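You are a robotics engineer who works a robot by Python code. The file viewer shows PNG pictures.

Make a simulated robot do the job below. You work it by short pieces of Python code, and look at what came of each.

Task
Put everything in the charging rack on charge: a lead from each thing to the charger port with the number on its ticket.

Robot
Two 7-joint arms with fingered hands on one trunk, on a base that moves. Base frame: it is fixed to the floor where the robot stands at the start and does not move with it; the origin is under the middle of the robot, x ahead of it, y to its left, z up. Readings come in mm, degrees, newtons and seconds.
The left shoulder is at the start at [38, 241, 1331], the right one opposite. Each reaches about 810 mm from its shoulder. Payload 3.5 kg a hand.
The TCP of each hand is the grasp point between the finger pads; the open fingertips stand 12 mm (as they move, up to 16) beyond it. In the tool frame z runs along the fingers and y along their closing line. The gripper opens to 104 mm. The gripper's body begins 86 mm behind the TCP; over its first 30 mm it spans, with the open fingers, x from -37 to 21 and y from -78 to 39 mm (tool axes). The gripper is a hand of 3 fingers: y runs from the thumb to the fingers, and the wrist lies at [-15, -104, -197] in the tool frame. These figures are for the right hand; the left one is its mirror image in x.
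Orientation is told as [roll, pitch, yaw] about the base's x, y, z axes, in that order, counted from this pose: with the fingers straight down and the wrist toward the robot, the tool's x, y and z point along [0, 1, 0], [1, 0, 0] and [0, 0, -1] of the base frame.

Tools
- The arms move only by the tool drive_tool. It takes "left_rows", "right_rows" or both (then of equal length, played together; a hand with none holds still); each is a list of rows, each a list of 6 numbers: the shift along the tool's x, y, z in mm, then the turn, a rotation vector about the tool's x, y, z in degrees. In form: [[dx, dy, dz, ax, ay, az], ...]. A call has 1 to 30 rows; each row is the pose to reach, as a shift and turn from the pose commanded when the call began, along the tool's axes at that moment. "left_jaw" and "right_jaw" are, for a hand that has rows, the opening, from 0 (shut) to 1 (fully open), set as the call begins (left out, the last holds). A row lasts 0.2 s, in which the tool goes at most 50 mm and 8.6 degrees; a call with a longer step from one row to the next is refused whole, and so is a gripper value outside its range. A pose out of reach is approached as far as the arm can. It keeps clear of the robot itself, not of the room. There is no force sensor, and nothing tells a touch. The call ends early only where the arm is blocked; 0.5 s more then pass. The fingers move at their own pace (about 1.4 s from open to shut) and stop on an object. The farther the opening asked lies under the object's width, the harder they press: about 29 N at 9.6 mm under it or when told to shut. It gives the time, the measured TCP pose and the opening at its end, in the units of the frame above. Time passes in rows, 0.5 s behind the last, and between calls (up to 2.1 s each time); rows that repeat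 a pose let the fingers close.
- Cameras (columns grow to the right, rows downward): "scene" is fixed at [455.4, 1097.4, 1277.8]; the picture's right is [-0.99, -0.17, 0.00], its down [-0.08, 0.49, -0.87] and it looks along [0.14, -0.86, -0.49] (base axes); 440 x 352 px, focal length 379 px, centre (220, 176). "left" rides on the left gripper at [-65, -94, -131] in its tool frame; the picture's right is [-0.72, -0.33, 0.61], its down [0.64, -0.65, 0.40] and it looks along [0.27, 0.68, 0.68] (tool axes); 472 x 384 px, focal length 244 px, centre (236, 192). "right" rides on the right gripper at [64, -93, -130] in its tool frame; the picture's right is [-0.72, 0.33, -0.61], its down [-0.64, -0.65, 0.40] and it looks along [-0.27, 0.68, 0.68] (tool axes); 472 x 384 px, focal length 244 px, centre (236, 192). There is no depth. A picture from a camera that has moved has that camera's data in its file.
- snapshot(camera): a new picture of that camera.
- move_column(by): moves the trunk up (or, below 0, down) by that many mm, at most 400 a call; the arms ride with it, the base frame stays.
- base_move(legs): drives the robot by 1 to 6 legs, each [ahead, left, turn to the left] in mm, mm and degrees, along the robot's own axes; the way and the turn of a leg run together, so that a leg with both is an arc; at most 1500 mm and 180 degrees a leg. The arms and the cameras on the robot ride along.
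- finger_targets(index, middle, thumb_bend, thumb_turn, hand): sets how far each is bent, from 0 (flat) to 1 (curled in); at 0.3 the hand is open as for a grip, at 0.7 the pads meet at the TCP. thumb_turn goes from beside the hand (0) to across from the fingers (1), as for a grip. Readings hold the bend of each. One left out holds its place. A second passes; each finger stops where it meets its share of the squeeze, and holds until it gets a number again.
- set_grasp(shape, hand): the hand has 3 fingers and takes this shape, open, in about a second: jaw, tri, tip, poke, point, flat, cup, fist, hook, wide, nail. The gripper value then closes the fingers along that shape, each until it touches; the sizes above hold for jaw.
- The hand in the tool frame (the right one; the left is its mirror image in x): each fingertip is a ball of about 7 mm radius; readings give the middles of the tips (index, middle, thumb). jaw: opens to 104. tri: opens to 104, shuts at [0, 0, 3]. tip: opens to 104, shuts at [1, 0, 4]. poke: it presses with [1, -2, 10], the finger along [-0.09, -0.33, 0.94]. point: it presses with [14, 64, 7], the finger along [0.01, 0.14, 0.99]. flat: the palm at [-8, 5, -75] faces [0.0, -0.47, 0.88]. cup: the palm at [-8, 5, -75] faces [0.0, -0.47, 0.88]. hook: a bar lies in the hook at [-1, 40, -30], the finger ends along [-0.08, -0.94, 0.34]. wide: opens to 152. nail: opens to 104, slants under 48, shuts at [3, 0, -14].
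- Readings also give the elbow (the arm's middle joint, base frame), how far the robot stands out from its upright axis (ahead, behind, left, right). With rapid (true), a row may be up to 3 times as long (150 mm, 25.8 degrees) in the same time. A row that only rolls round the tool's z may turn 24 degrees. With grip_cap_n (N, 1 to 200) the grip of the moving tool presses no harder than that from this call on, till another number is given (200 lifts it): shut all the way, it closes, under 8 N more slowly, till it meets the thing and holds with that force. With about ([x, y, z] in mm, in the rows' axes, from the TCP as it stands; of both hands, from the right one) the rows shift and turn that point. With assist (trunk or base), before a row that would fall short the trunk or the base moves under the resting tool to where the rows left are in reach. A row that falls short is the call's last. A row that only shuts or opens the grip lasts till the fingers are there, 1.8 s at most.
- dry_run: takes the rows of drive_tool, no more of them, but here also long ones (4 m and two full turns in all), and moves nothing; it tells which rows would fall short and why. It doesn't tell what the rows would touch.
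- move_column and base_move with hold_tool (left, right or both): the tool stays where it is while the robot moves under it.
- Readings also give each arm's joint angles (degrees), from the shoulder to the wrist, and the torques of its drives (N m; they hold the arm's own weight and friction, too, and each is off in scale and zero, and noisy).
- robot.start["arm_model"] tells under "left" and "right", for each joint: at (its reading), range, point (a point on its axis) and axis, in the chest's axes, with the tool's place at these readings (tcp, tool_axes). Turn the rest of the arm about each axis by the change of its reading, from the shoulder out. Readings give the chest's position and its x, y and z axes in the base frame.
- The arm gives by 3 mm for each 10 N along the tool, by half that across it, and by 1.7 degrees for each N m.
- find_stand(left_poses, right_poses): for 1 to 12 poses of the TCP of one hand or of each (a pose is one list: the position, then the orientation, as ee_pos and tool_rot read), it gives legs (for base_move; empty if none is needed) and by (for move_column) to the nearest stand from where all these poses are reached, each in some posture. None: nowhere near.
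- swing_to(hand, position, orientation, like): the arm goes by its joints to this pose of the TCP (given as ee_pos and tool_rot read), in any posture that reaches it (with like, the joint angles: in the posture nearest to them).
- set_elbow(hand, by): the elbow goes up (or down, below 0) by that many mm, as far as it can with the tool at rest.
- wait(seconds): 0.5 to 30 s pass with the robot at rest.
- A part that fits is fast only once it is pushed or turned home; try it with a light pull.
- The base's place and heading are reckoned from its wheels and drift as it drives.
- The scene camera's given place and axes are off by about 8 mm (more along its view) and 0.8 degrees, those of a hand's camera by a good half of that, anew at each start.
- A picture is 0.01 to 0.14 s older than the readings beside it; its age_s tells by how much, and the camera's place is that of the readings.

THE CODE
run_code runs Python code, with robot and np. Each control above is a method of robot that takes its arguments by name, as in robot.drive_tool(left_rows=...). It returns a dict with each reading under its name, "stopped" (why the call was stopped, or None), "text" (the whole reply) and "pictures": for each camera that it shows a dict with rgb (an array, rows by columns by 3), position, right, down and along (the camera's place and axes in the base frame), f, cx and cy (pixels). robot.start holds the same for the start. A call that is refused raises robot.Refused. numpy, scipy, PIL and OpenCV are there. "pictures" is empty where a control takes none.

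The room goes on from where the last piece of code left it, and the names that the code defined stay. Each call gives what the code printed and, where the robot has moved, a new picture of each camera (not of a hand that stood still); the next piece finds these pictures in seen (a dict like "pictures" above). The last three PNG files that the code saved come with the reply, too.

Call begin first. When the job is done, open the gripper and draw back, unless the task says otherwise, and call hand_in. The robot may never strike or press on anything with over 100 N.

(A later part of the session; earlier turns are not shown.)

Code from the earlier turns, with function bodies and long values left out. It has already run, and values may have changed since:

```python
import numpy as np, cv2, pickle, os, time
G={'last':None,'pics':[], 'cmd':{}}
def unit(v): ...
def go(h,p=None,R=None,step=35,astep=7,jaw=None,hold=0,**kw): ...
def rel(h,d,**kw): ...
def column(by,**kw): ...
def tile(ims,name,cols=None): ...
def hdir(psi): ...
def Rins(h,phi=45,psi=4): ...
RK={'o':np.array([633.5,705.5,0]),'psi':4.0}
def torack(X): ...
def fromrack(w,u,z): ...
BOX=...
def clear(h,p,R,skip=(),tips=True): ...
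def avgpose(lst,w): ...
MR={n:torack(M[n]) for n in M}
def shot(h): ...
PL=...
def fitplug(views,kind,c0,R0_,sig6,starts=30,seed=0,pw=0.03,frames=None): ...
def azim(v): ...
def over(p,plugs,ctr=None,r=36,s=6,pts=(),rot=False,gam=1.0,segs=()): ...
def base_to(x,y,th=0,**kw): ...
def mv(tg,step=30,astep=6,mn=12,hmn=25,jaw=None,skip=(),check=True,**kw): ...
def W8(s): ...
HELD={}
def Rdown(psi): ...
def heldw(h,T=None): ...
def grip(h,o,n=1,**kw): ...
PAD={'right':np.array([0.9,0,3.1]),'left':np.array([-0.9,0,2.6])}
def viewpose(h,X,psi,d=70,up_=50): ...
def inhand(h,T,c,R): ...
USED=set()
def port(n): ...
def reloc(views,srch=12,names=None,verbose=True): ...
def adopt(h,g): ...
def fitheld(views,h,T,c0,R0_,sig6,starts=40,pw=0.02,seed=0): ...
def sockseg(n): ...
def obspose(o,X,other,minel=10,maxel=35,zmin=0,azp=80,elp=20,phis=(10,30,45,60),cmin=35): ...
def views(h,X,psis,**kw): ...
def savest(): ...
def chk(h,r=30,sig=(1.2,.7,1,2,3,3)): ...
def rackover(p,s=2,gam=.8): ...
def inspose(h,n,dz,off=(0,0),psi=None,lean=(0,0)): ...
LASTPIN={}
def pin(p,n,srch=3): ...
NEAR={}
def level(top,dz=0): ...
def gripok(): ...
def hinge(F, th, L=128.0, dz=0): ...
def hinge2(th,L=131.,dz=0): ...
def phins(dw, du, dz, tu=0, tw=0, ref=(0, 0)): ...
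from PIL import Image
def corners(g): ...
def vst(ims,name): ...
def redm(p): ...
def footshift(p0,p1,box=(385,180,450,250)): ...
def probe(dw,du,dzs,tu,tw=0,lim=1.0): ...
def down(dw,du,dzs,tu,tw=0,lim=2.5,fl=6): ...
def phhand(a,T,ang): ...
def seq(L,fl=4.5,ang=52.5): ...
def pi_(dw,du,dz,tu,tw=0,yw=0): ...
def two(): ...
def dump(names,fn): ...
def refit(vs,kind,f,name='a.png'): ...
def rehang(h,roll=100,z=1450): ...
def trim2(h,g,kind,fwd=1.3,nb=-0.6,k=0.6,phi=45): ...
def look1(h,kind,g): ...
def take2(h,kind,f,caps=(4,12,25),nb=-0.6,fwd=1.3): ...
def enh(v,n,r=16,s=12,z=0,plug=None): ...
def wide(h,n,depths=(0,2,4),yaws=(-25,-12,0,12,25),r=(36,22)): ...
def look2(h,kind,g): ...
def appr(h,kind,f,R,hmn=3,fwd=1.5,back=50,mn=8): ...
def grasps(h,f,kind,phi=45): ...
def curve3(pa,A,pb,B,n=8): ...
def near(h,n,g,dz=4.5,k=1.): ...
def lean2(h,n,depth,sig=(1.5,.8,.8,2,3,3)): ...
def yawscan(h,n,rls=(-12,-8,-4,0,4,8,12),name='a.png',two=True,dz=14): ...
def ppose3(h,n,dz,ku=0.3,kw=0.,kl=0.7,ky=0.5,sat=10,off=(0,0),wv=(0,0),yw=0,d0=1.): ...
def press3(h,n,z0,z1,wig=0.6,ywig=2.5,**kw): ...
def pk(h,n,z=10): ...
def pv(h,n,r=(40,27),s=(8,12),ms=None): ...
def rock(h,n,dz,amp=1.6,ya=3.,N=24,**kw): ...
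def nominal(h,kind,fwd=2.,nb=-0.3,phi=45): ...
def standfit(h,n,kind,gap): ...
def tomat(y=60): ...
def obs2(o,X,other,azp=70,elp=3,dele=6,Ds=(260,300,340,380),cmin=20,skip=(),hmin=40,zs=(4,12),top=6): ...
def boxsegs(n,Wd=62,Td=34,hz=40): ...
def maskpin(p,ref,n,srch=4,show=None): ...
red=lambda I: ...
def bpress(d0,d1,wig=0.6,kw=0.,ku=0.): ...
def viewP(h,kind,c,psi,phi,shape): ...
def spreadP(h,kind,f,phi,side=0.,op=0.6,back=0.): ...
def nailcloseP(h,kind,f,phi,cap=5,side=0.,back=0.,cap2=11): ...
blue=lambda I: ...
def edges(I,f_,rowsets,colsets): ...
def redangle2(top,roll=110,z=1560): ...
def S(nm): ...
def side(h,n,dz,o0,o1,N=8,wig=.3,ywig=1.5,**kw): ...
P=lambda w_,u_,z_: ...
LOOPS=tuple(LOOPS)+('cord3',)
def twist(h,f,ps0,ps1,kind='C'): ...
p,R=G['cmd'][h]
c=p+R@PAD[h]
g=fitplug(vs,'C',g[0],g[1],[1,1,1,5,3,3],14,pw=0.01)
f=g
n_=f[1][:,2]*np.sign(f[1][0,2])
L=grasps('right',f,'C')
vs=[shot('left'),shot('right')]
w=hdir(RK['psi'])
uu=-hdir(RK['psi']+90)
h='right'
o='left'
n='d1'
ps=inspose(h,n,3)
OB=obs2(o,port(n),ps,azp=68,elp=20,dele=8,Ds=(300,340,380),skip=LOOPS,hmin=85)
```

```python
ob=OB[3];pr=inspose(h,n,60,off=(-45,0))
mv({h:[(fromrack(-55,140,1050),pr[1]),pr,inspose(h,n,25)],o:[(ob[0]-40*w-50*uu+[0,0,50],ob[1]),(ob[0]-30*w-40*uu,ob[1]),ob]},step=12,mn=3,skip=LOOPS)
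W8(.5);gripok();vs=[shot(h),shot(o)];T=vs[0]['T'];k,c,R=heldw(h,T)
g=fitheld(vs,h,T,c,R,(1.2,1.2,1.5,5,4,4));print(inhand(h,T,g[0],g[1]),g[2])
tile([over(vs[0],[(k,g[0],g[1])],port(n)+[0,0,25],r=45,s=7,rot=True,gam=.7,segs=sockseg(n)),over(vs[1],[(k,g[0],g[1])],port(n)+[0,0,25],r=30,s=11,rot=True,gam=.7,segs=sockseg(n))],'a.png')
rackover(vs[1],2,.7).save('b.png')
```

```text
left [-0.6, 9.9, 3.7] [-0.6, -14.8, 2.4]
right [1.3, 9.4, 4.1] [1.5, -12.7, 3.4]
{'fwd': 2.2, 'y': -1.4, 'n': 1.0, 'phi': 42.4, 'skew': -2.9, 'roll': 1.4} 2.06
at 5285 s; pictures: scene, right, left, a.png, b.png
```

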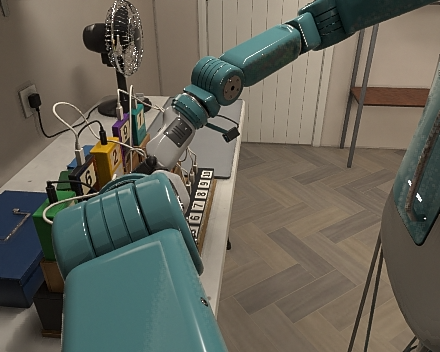

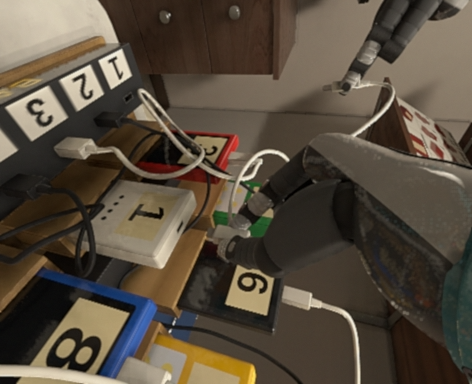

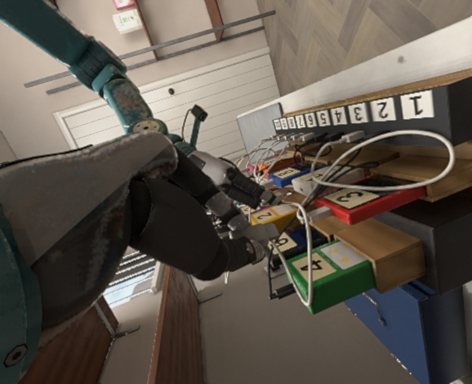

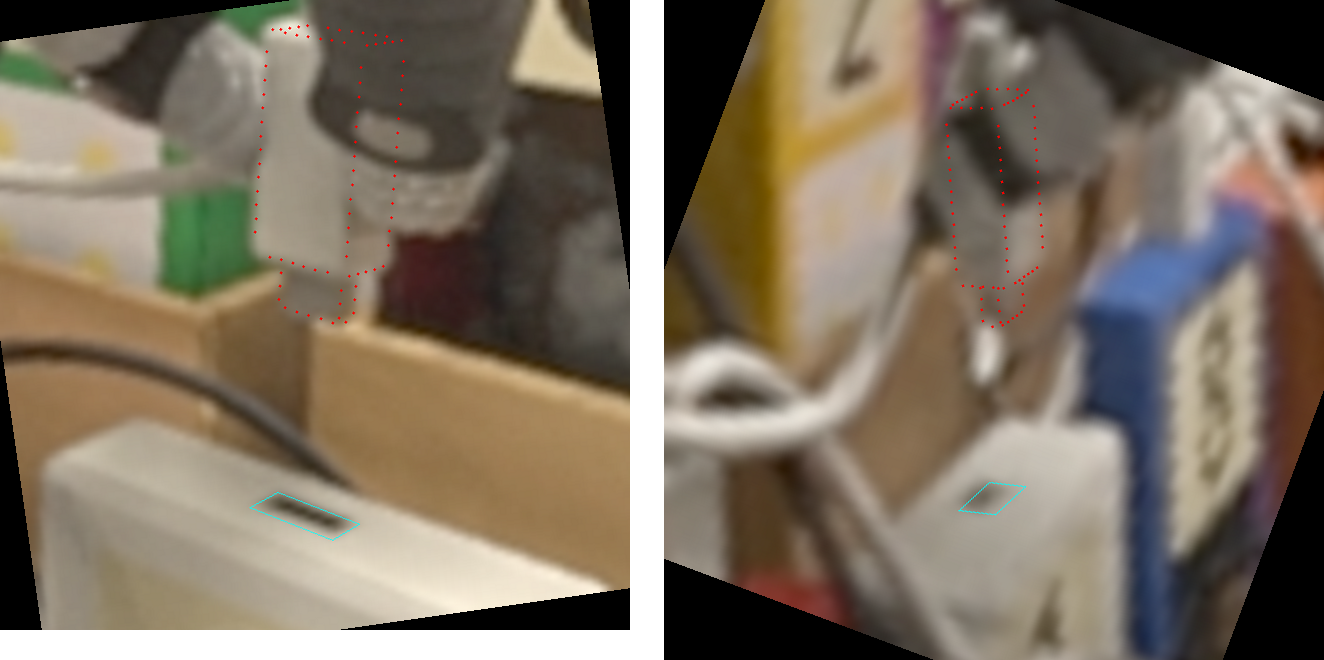

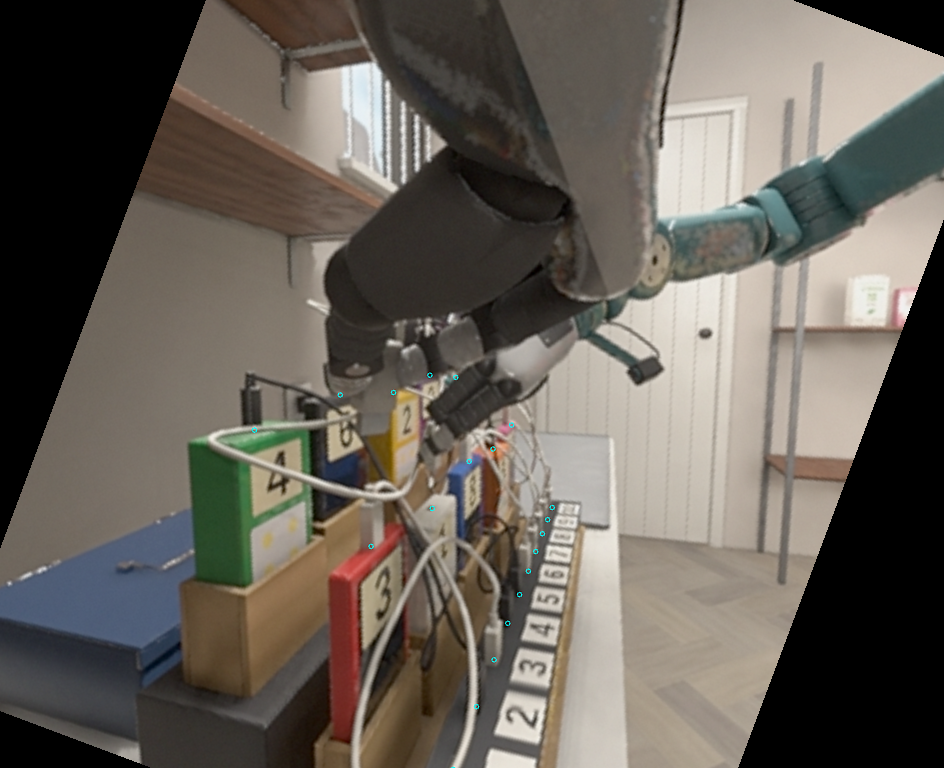

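```python
adopt(h,g)
mv({h:[inspose(h,n,14),inspose(h,n,5)]},step=5,check=False)
grip(h,0.0,grip_cap_n=22);W8(.5)
g=yawscan(h,n)
```

```text
-12 [0.1 0.5 5.3] lean -0.1 0.6 yaw 11.9 2.12
-8 [0.1 0.5 5.3] lean 0.0 0.9 yaw 8.0 2.07
-4 [0.4 0.1 5.2] lean 0.4 0.5 yaw 4.0 2.04
0 [-0.7  1.   5.6] lean -1.0 1.7 yaw 0.0 2.05
4 [-0.6  0.9  5.8] lean -1.0 1.8 yaw -4.0 2.03
8 [-0.2  0.6  5.7] lean -0.1 1.2 yaw -8.0 1.98
12 [0.1 0.4 5.7] lean 0.2 1.1 yaw -11.9 1.9
=> tip [-0.   0.5  5.4] yaw 8.1 [[0.4, 8.6, 3.9], [-0.6, -13.1, 3.4]] [[-0.0, -0.2, -0.4], [-1.9, -1.2, -0.3]]
at 5288 s; pictures: scene, right, a.png
```

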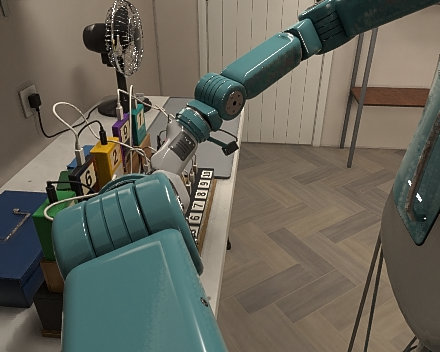

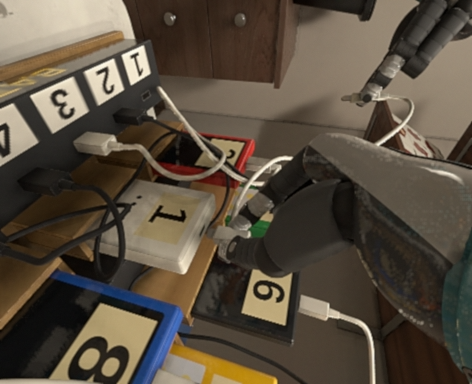

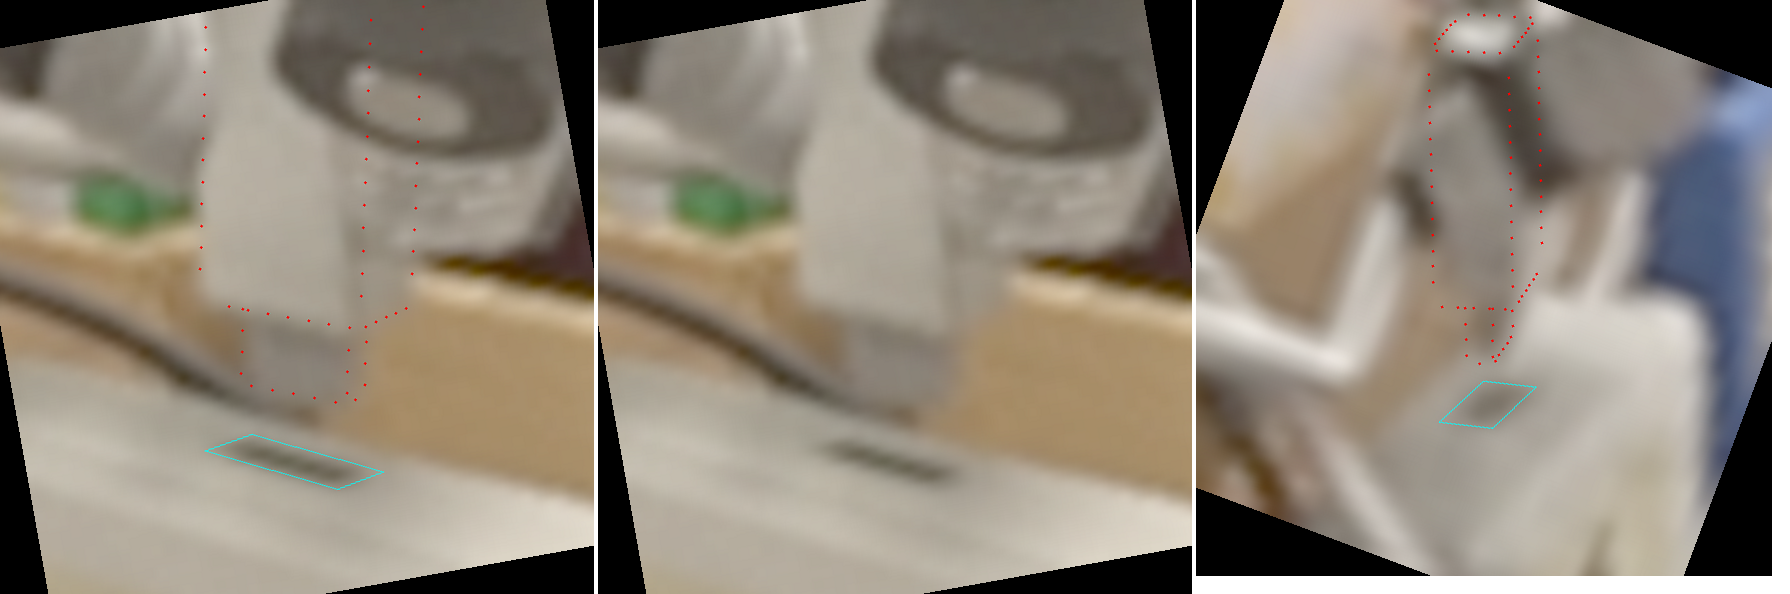

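```python
g=yawscan(h,n,rls=(-3,0,3));k,c,R=heldw(h,G['cmd'][h]);adopt(h,avgpose([(c,R),(g[0],g[1])],[.25,.75]))
go(h,*inspose(h,n,3),step=2);W8(.5);g=yawscan(h,n,rls=(-4,0,4))
```

```text
-3 [-0.4  0.7  5.4] lean -0.6 1.1 yaw 2.9 2.07
0 [-0.7  1.   5.6] lean -1.0 1.6 yaw 0.0 2.05
3 [-0.7  0.9  5.8] lean -1.1 1.6 yaw -3.0 2.03
=> tip [-0.5  0.8  5.5] yaw 0.9 [[0.4, 8.6, 3.9], [-0.6, -13.1, 3.4]] [[-0.0, -0.2, -0.4], [-1.9, -1.1, -0.4]]
-4 [-1.4  0.6  3.6] lean -2.1 0.4 yaw 3.9 1.97
0 [-1.7  0.9  3.6] lean -2.5 0.9 yaw -0.1 1.98
4 [-1.7  0.9  3.7] lean -2.5 1.1 yaw -4.1 1.95
=> tip [-1.6  0.8  3.6] yaw 0.4 [[0.4, 8.6, 3.9], [-0.6, -13.1, 3.4]] [[-0.4, 0.3, -0.2], [-2.1, -1.3, -0.2]]
at 5289 s; pictures: scene, a.png
```

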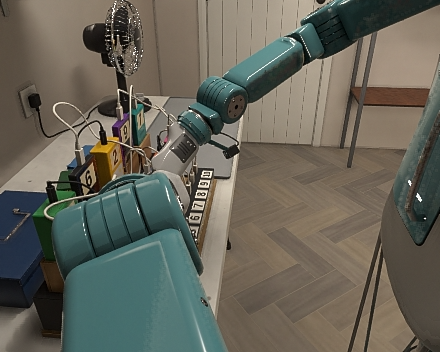

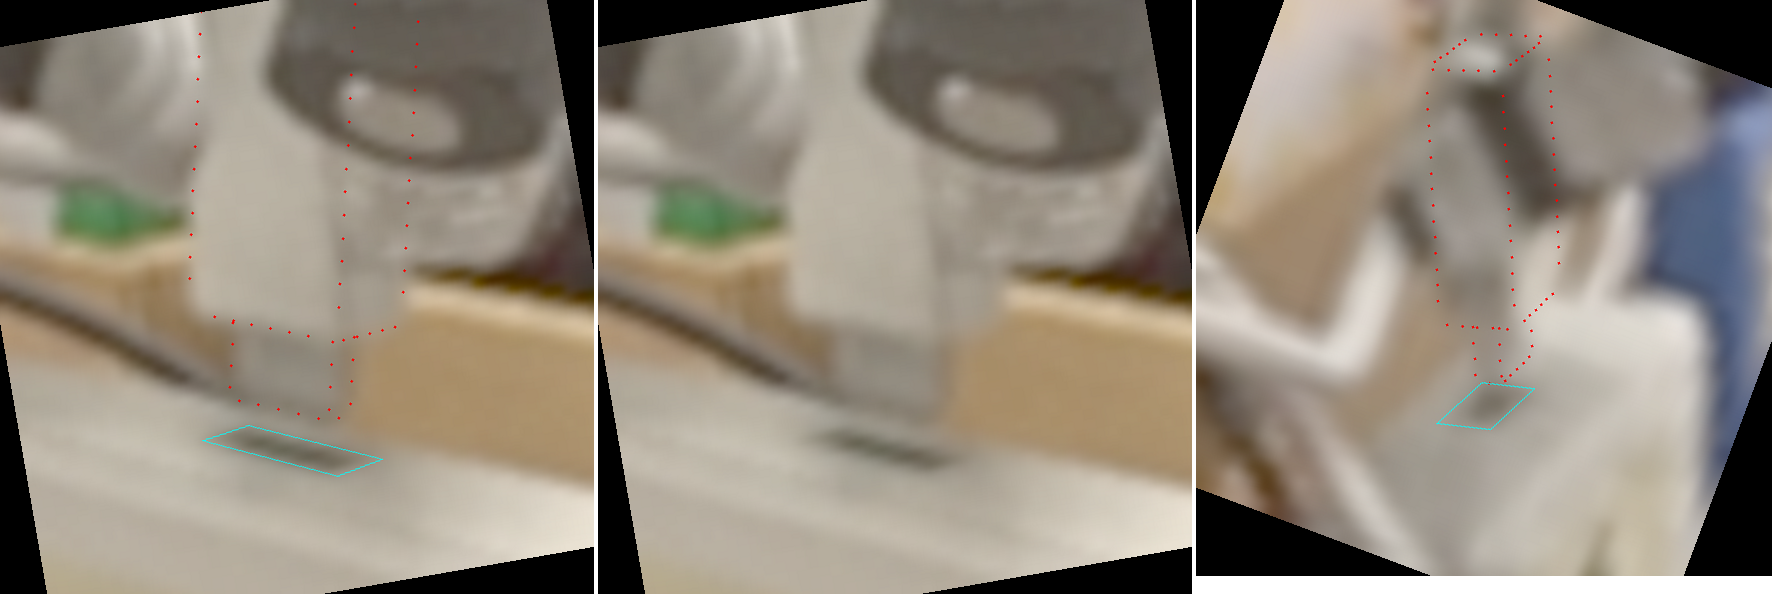

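```python
def enh(I,lo=2,hi=98):
    A=np.array(I.convert('RGB')).astype(float);m=A.sum(2)>30;a,b=np.percentile(A[m],(lo,hi));return Image.fromarray(np.clip((A-a)/(b-a)*255,0,255).astype(np.uint8))
va=[pin(shot(o),n) for _ in range(4)];v=dict(va[0]);v['rgb']=np.mean([q['rgb'].astype(float) for q in va],0).astype(np.uint8)
X=port(n)+[0,0,10];gN=(port(n)+[0,0,3.3+PL['C']['tl']+PL['C']['L']/2],Rdown(RK['psi']))
tile([enh(over(v,[],X,r=15,s=22,rot=True,gam=1.3)),enh(over(v,[('C',*gN)],X,r=15,s=22,rot=True,gam=1.3,segs=sockseg(n)))],'a.png')
```

```text
at 5289 s; pictures: a.png
```

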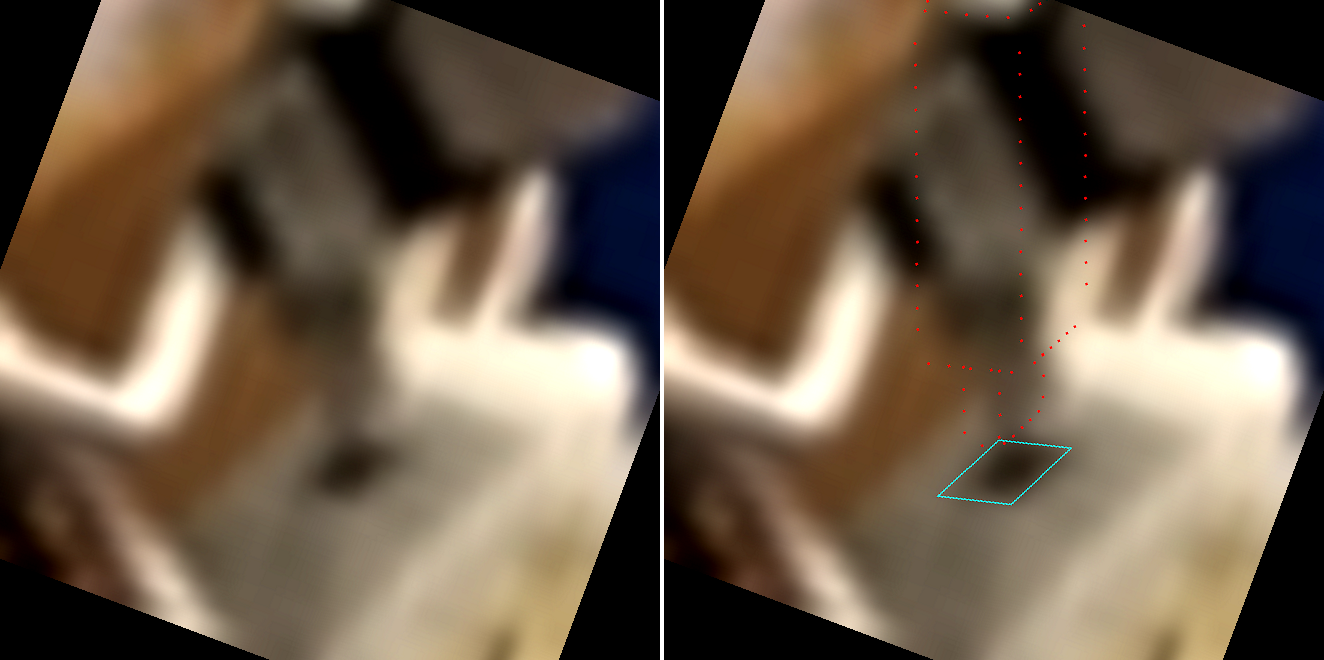

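```python
Lc=PL['C']['L']/2+PL['C']['tl'];k,c,R=heldw(h,G['cmd'][h]);Rn=avgpose([(c,R),(g[0],g[1])],[.5,.5])[1]
tip=fromrack(MR[n][0]-0.8,MR[n][1]+0.15,MR[n][2]+3.4);adopt(h,(tip-Lc*Rn[:,0],Rn))
press3(h,n,1.5,-4,ywig=2.5,wig=0.7,ku=.15,kl=.4,ky=.1,sat=9,d0=1.5)
vs=pv(h,n,r=(27,18),s=(11,16))
```

```text
dz -4 err [-1.2  1.1  2.3] F [-0.  1.  4.] [[1.6, 9.5, 4.0], [-2.5, -12.3, 3.1]]
at 5293 s; pictures: scene, right, a.png
```

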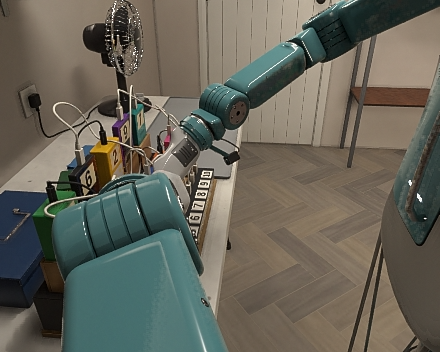

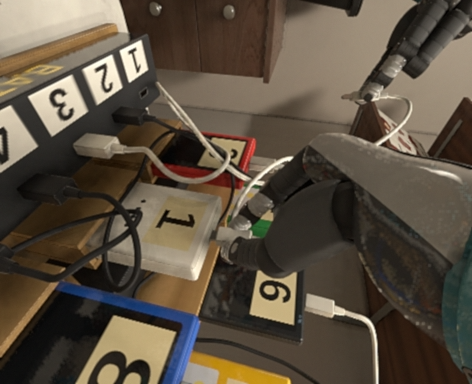

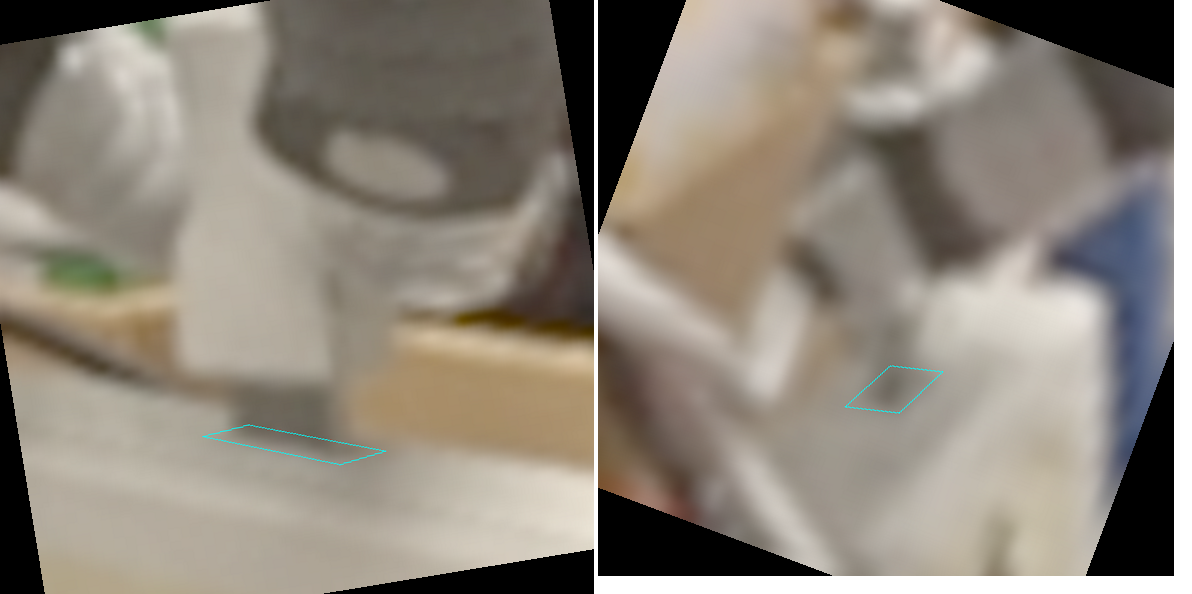

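```python
kw_=dict(ku=0.36,kl=0.6,ky=0.3,sat=14,d0=1.5)
press3(h,n,-4,-10,wig=0.3,ywig=1.5,**kw_)
vs=pv(h,n,r=(27,18),s=(11,16))
```

```text
dz -10 err [0.5 1.3 4.5] F [-1.  2.  7.] [[1.6, 9.5, 4.0], [-4.0, -10.6, 1.9]]
at 5297 s; pictures: scene, right, a.png
```

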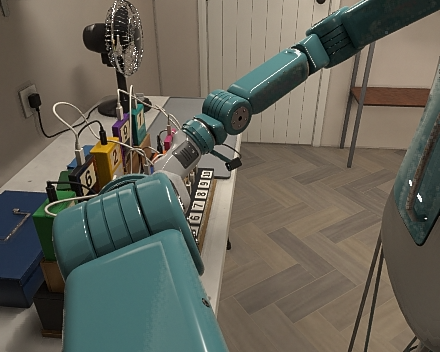

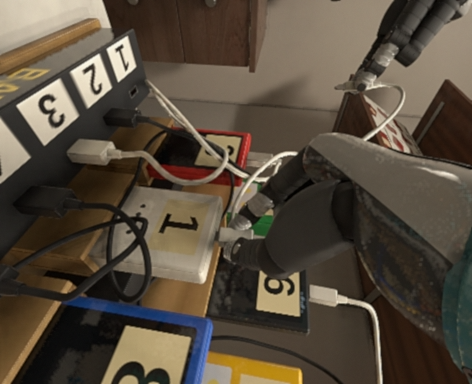

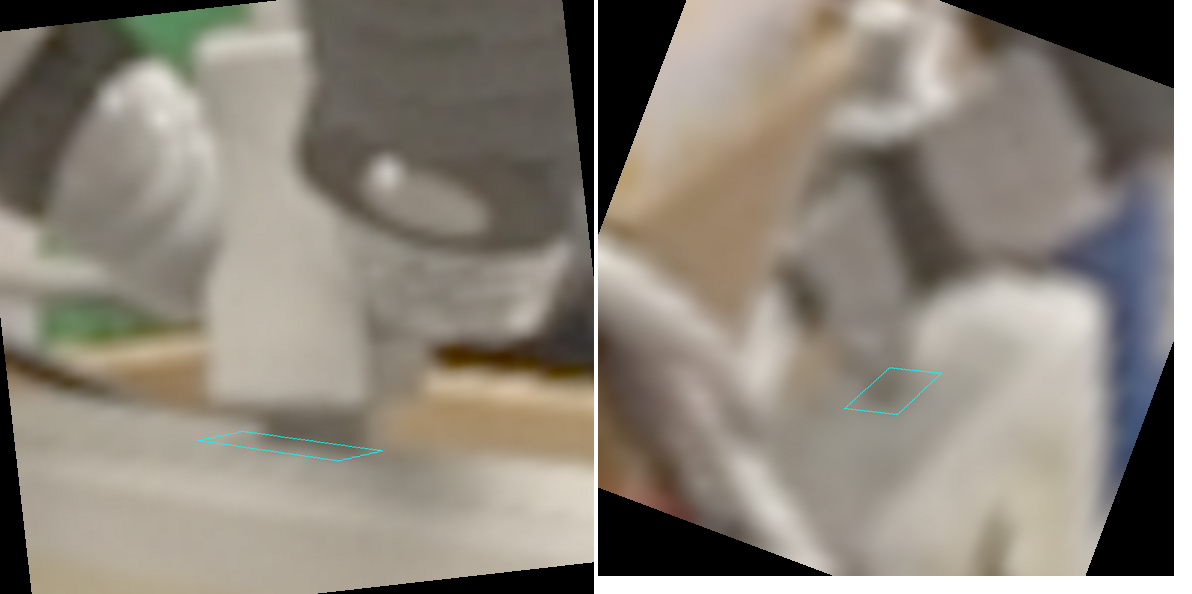

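```python
kw_=dict(ku=0.42,kl=0.6,ky=0.3,sat=14,d0=1.5)
press3(h,n,-10,-14.5,wig=0.4,ywig=2,**kw_)
vs=pv(h,n,r=(27,18),s=(11,16))
```

```text
dz -14.5 err [-1.7  2.7  6.5] F [0. 4. 8.] [[1.6, 9.5, 4.0], [-4.0, -10.6, 1.9]]
at 5300 s; pictures: scene, right, a.png
```

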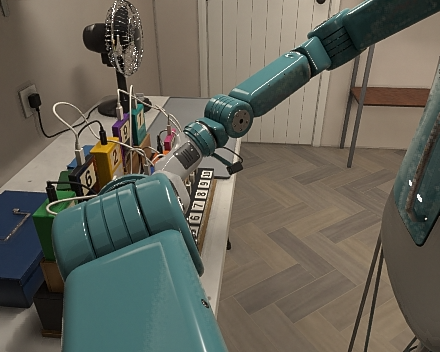

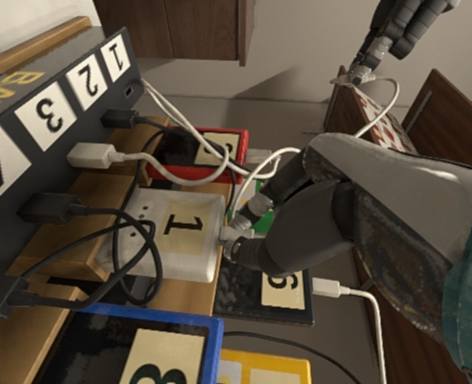

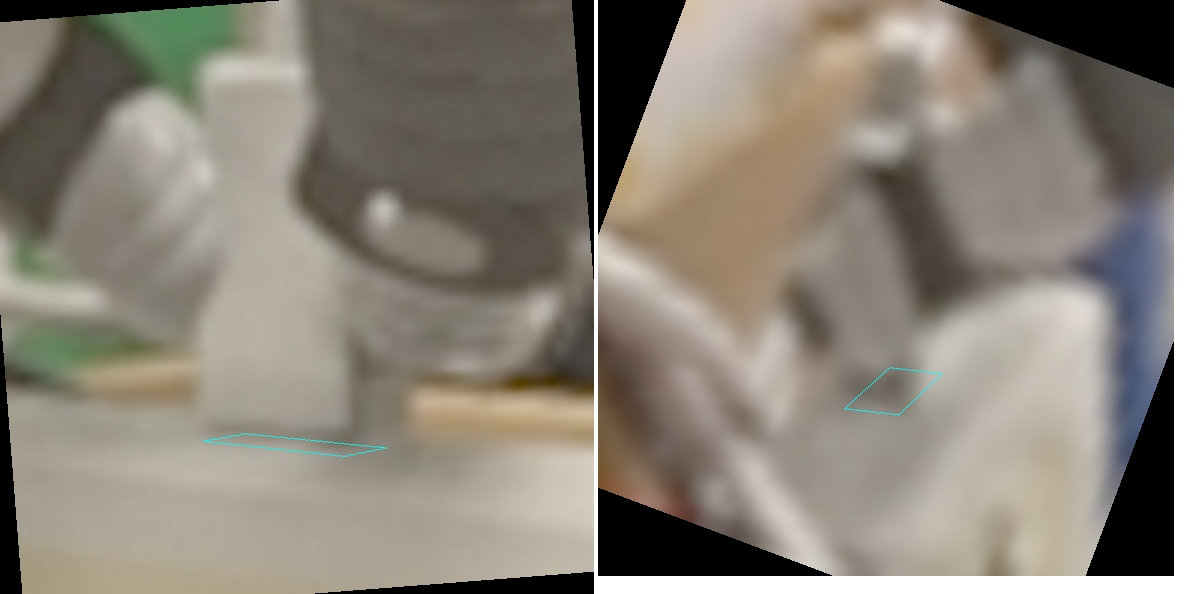

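```python
press3(h,n,-14.5,-18,wig=0.4,ywig=2,**kw_)
vs=pv(h,n,r=(27,18),s=(11,16))
```

```text
dz -18 err [-1.3  4.1  8. ] F [-1.  4. 12.] [[1.5, 9.7, 5.0], [-4.8, -10.1, 2.6]]
at 5303 s; pictures: scene, a.png
```

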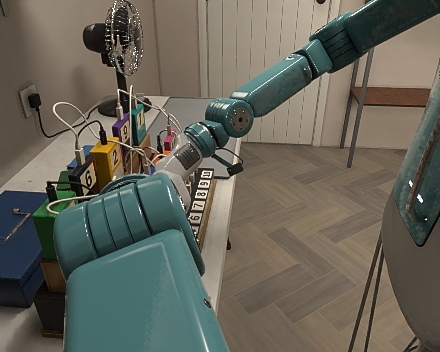

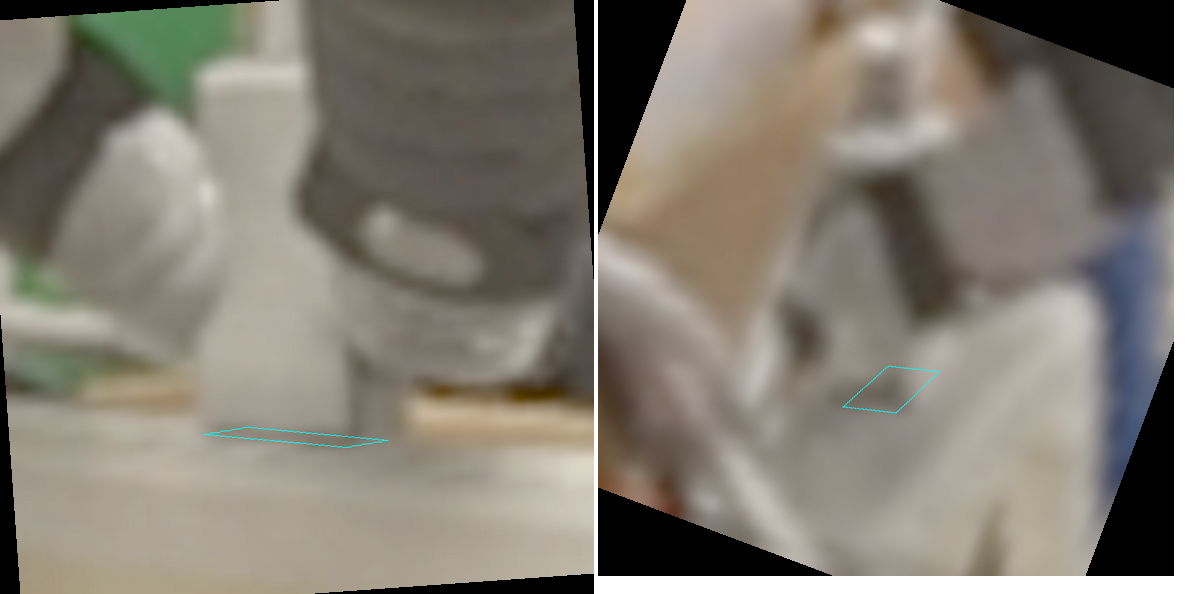

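```python
p0,Rc=G['cmd'][h]
go(h,p0-3.5*uu+[0,0,7],Rc,step=1.5);print('unloaded',(G['meas'][h][0]-G['cmd'][h][0]).round(1))
grip(h,25/104,grip_cap_n=200);G['contact'][h]=False;W8(.5);print(G['last']['right_fingertips'])
nominal(h,'C');mv({h:inspose(h,n,-4.5)},step=2,astep=3,check=False);W8(.5)
g=standfit(h,n,'C',0.3);print(G['last']['left_fingertips'])
```

```text
unloaded [-0.2  0.2  2.2]
[[-1.1, 21.2, 4.4], [-9.1, -3.1, -47.1], [-1.2, -22.1, 3.2]]
no pin in left
ctr [ 0.3 -0.3 12.4] gap 0.0 lean(w,u) -0.6 0.4 2.4 {'fwd': 3.9, 'y': -0.4, 'n': 0.7, 'phi': 44.4, 'skew': -0.6, 'roll': -0.4}
[[-1.3, 9.9, 3.6], [9.1, -2.2, -59.1], [-0.6, -13.3, 3.5]]
at 5308 s; pictures: scene, right, a.png
```

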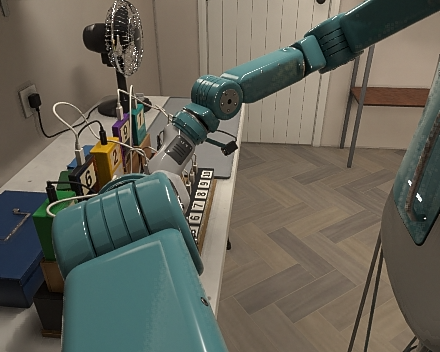

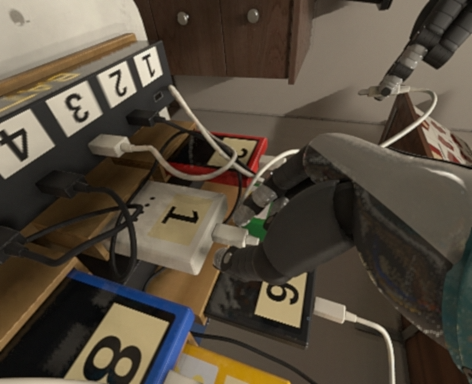

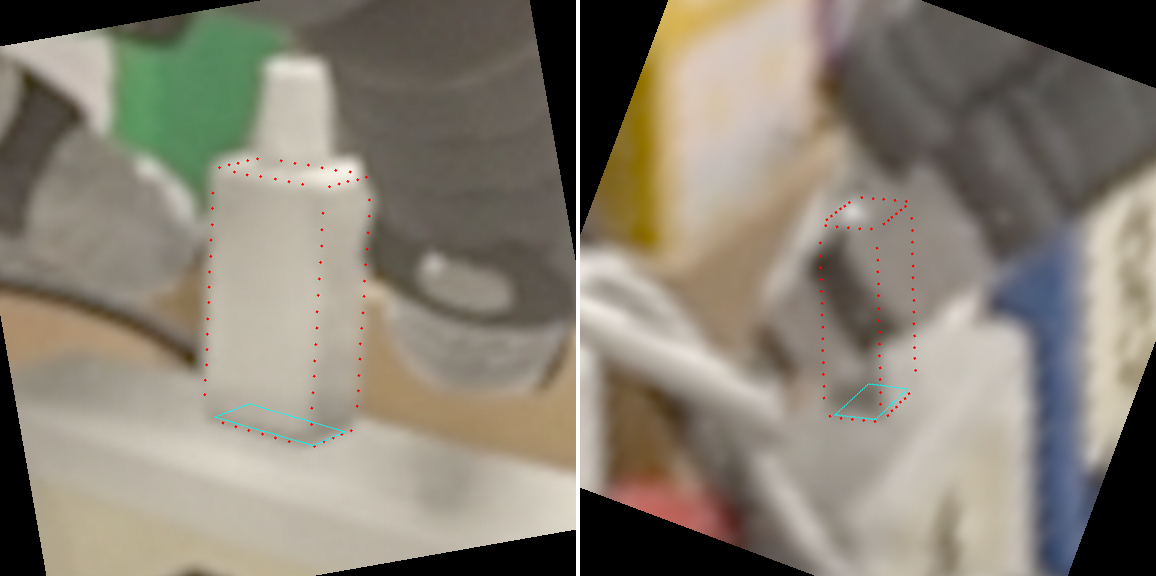

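```python
HELD.pop(h,None);USED.add(n);savest();p1=G['cmd'][h][0]
mv({h:[(p1-22*w+[0,0,20],None),(p1-55*w+[0,0,45],None)]},step=8,check=False);grip(h,0.06)
v=shot('right');vl=shot('left');rackover(v,2,.7).save('a.png');rackover(vl,2,.7).save('b.png')
BOX['d1plug']=([49,104,890],[59,118,930])
h='left';o='right';n='p1';LASTPIN.clear();I=chk('left');I.save('c.png')
ps=inspose(h,n,4);print('clear',clear(h,*ps,LOOPS),clear(h,*inspose(h,n,-12),LOOPS))
print(S('obspose'))
ob=obspose(o,port(n),ps,minel=15,maxel=42,azp=55,elp=24,cmin=22);print(torack(ob[0]))
```

```text
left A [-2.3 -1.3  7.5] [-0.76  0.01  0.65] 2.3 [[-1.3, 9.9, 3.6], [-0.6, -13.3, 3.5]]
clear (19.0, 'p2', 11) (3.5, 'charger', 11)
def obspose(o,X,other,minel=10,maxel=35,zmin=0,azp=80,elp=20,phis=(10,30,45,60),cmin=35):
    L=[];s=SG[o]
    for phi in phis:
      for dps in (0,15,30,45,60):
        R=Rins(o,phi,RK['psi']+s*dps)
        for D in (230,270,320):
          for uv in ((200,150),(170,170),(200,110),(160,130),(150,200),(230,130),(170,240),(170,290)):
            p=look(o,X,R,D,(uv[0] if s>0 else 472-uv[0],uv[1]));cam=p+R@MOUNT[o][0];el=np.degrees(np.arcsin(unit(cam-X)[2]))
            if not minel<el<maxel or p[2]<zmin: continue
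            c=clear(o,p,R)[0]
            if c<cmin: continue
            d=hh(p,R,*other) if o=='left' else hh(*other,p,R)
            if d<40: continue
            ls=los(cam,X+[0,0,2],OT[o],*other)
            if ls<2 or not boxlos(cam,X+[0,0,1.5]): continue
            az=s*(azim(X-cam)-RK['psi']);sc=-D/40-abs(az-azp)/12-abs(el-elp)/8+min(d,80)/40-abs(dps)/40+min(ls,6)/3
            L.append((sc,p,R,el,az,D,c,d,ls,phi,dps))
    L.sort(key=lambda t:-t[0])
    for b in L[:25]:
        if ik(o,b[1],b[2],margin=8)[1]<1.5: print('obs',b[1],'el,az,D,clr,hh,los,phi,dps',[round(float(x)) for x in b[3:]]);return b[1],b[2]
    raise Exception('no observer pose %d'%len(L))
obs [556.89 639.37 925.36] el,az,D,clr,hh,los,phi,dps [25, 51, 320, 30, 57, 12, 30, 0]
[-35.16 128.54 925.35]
at 5311 s; pictures: scene, right, a.png, b.png, c.png
```

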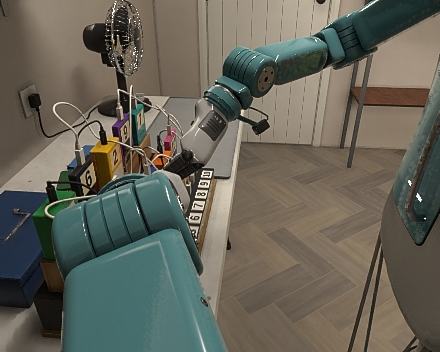

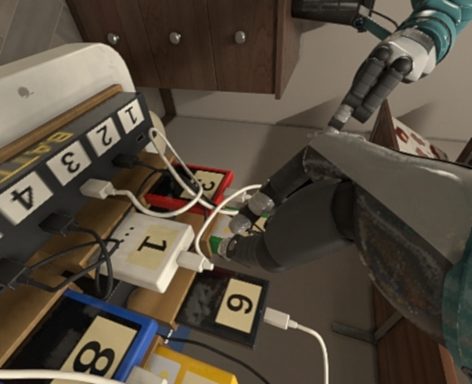

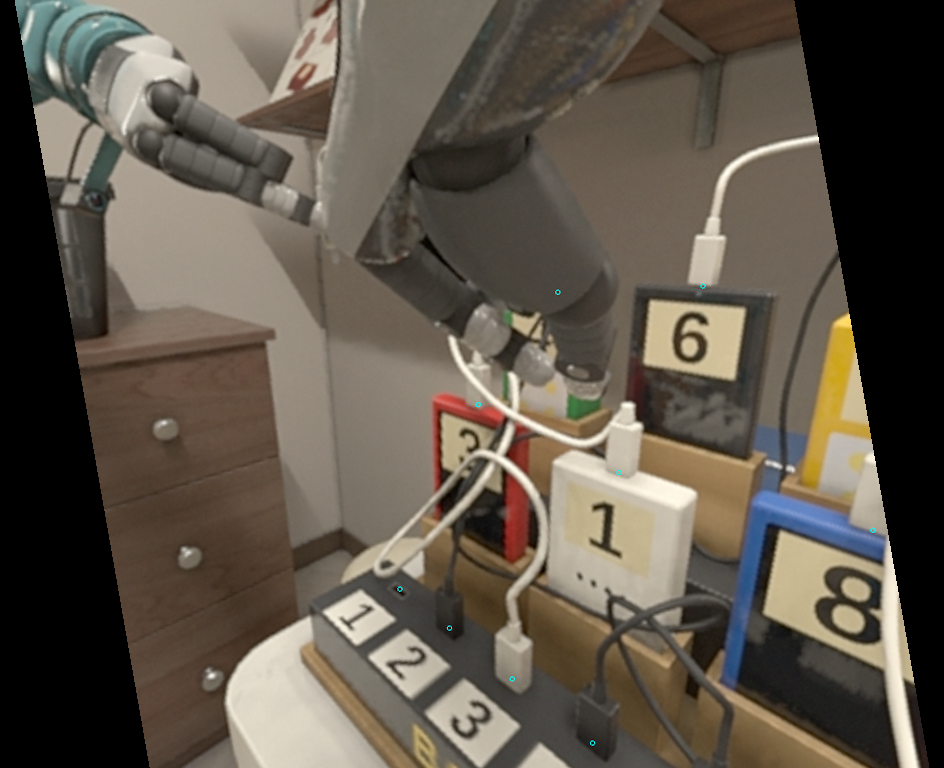

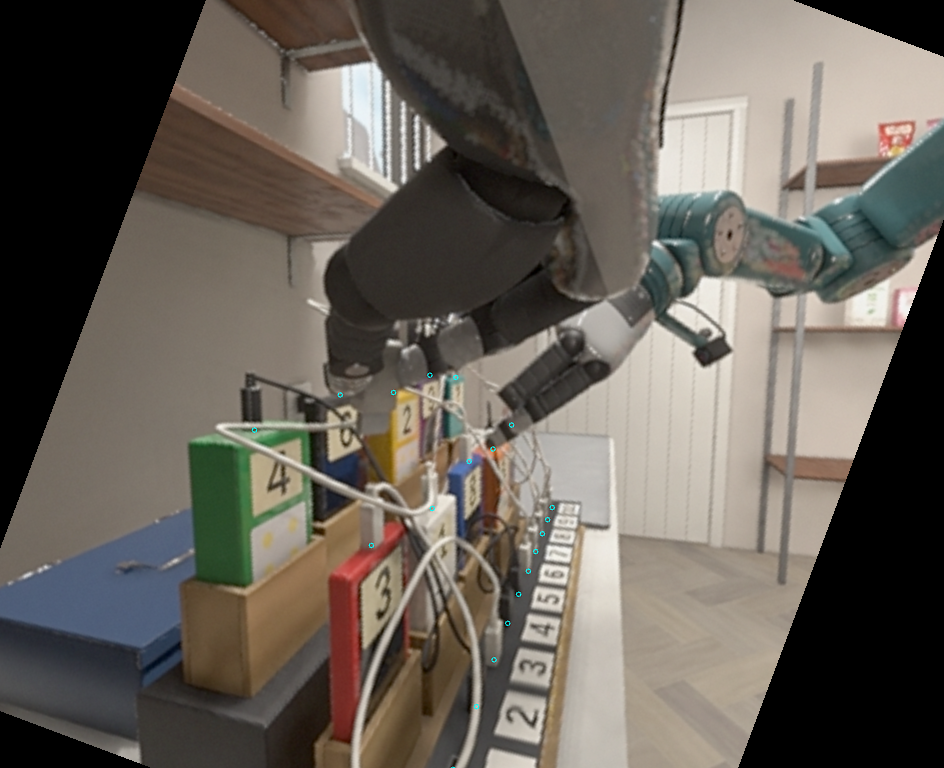

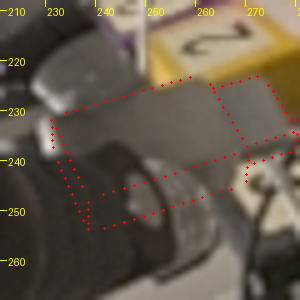

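```python
mv({o:[(ob[0]-25*w+25*uu+[0,0,25],ob[1]),ob]},step=12,mn=8)
pa=inspose(h,n,14,off=(-38,0))
mv({h:[(fromrack(-45,-75,980),ps[1]),(fromrack(-60,-40,900),ps[1]),pa]},step=12,mn=5,skip=LOOPS)
W8(1);gripok();vs=[shot(h),shot(o)];T=vs[0]['T'];k,c,R=heldw(h,T)
g=fitheld(vs,h,T,c,R,(1.2,1.2,1.5,5,4,4));print(inhand(h,T,g[0],g[1]),g[2])
X=(port(n)+g[0])/2
tile([over(vs[0],[(k,g[0],g[1])],X,r=60,s=6,rot=True,gam=.7,segs=sockseg(n)),over(vs[1],[(k,g[0],g[1])],X,r=40,s=9,rot=True,gam=.7,segs=sockseg(n))],'a.png')
rackover(vs[1],2,.7).save('b.png')
```

```text
left [-1.3, 9.9, 3.6] [-0.6, -13.3, 3.5]
{'fwd': 3.1, 'y': -1.0, 'n': 0.6, 'phi': 39.1, 'skew': -1.2, 'roll': 3.0} 2.29
at 5319 s; pictures: scene, right, left, a.png, b.png
```

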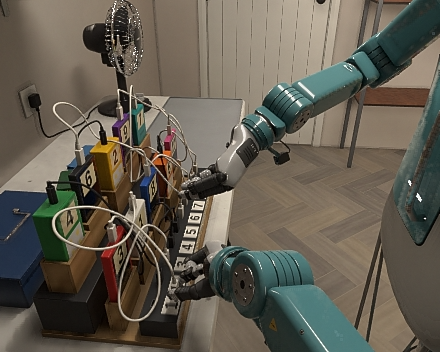

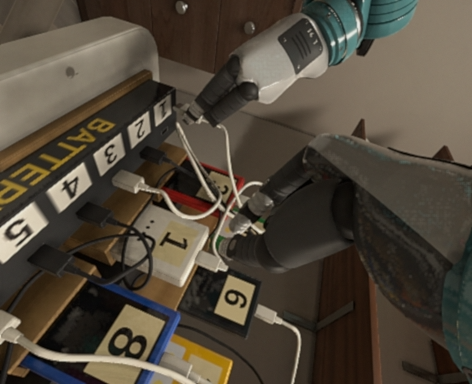

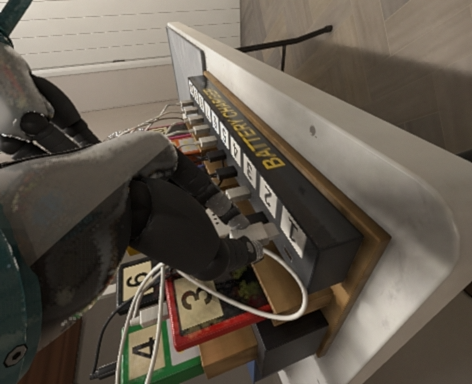

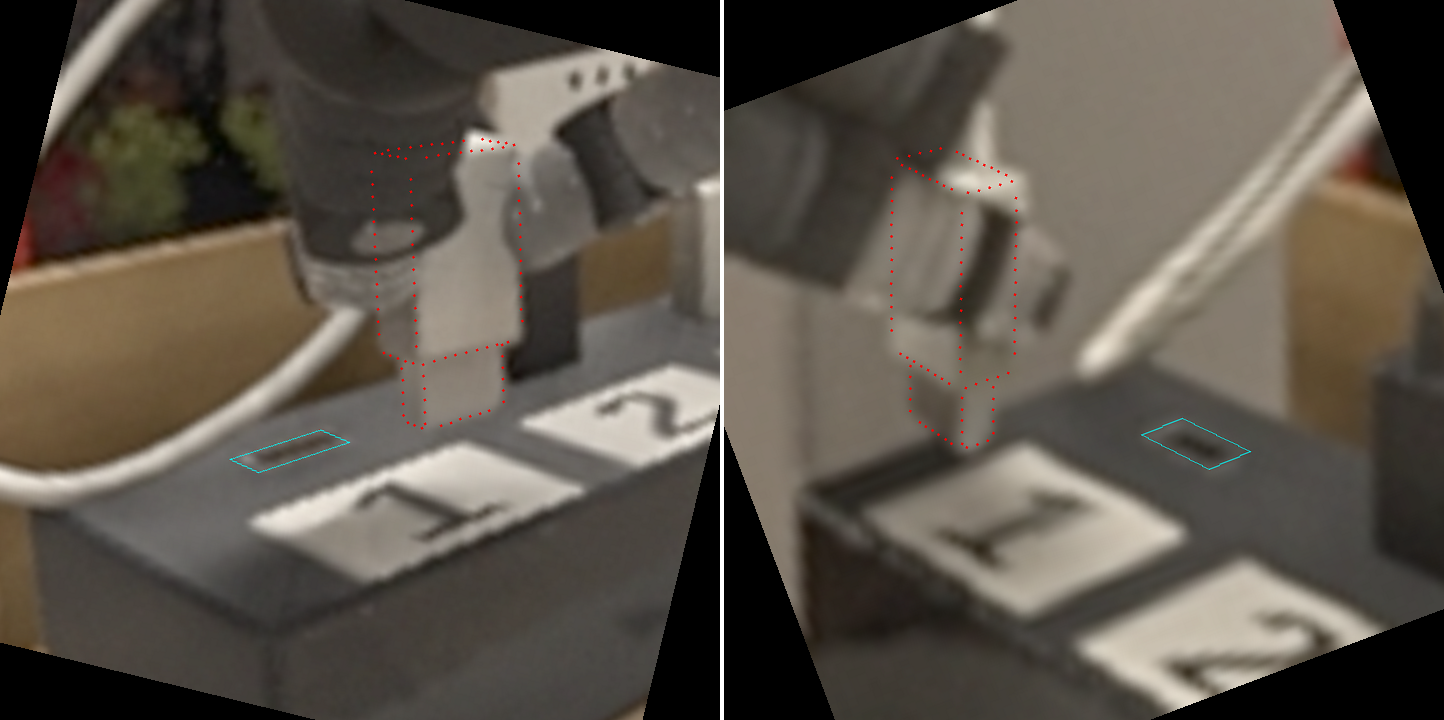

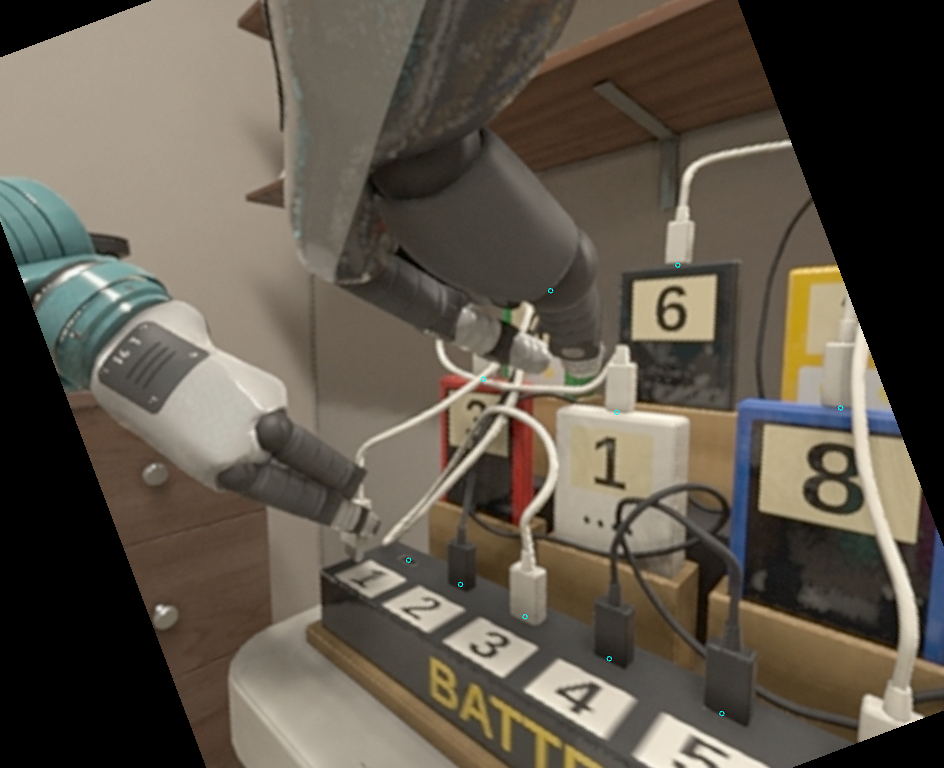

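```python
adopt(h,g)
mv({h:[inspose(h,n,5.5,off=(-30,0)),inspose(h,n,5,off=(2,0)),inspose(h,n,4.5)]},step=4,check=False);W8(.5)
g=yawscan(h,n,rls=(-8,-4,0,4,8));pk_=pk(h,n);over(pk_[0],[],port(n)+[0,0,15],r=70,s=6,rot=True,gam=.6,segs=sockseg(n)).save('b.png')
```

```text
no pin in left
no pin in right
-8 [ 0.3 -1.   4.8] lean 0.7 -1.4 yaw 7.8 2.06
-4 [ 0.5 -0.8  4.8] lean 0.8 -1.1 yaw 3.8 2.09
0 [ 0.9 -0.2  4.6] lean 1.1 -1.0 yaw -0.2 2.11
4 [1.1 0.2 4.6] lean 1.4 0.0 yaw -4.1 2.1
8 [1.4 0.  4.6] lean 1.0 0.4 yaw -8.1 2.08
=> tip [ 0.9 -0.3  4.7] yaw -0.9 [[-1.3, 9.9, 3.6], [-0.6, -13.3, 3.5]] [[0.0], [0.0]]
at 5323 s; pictures: scene, left, a.png, b.png
```

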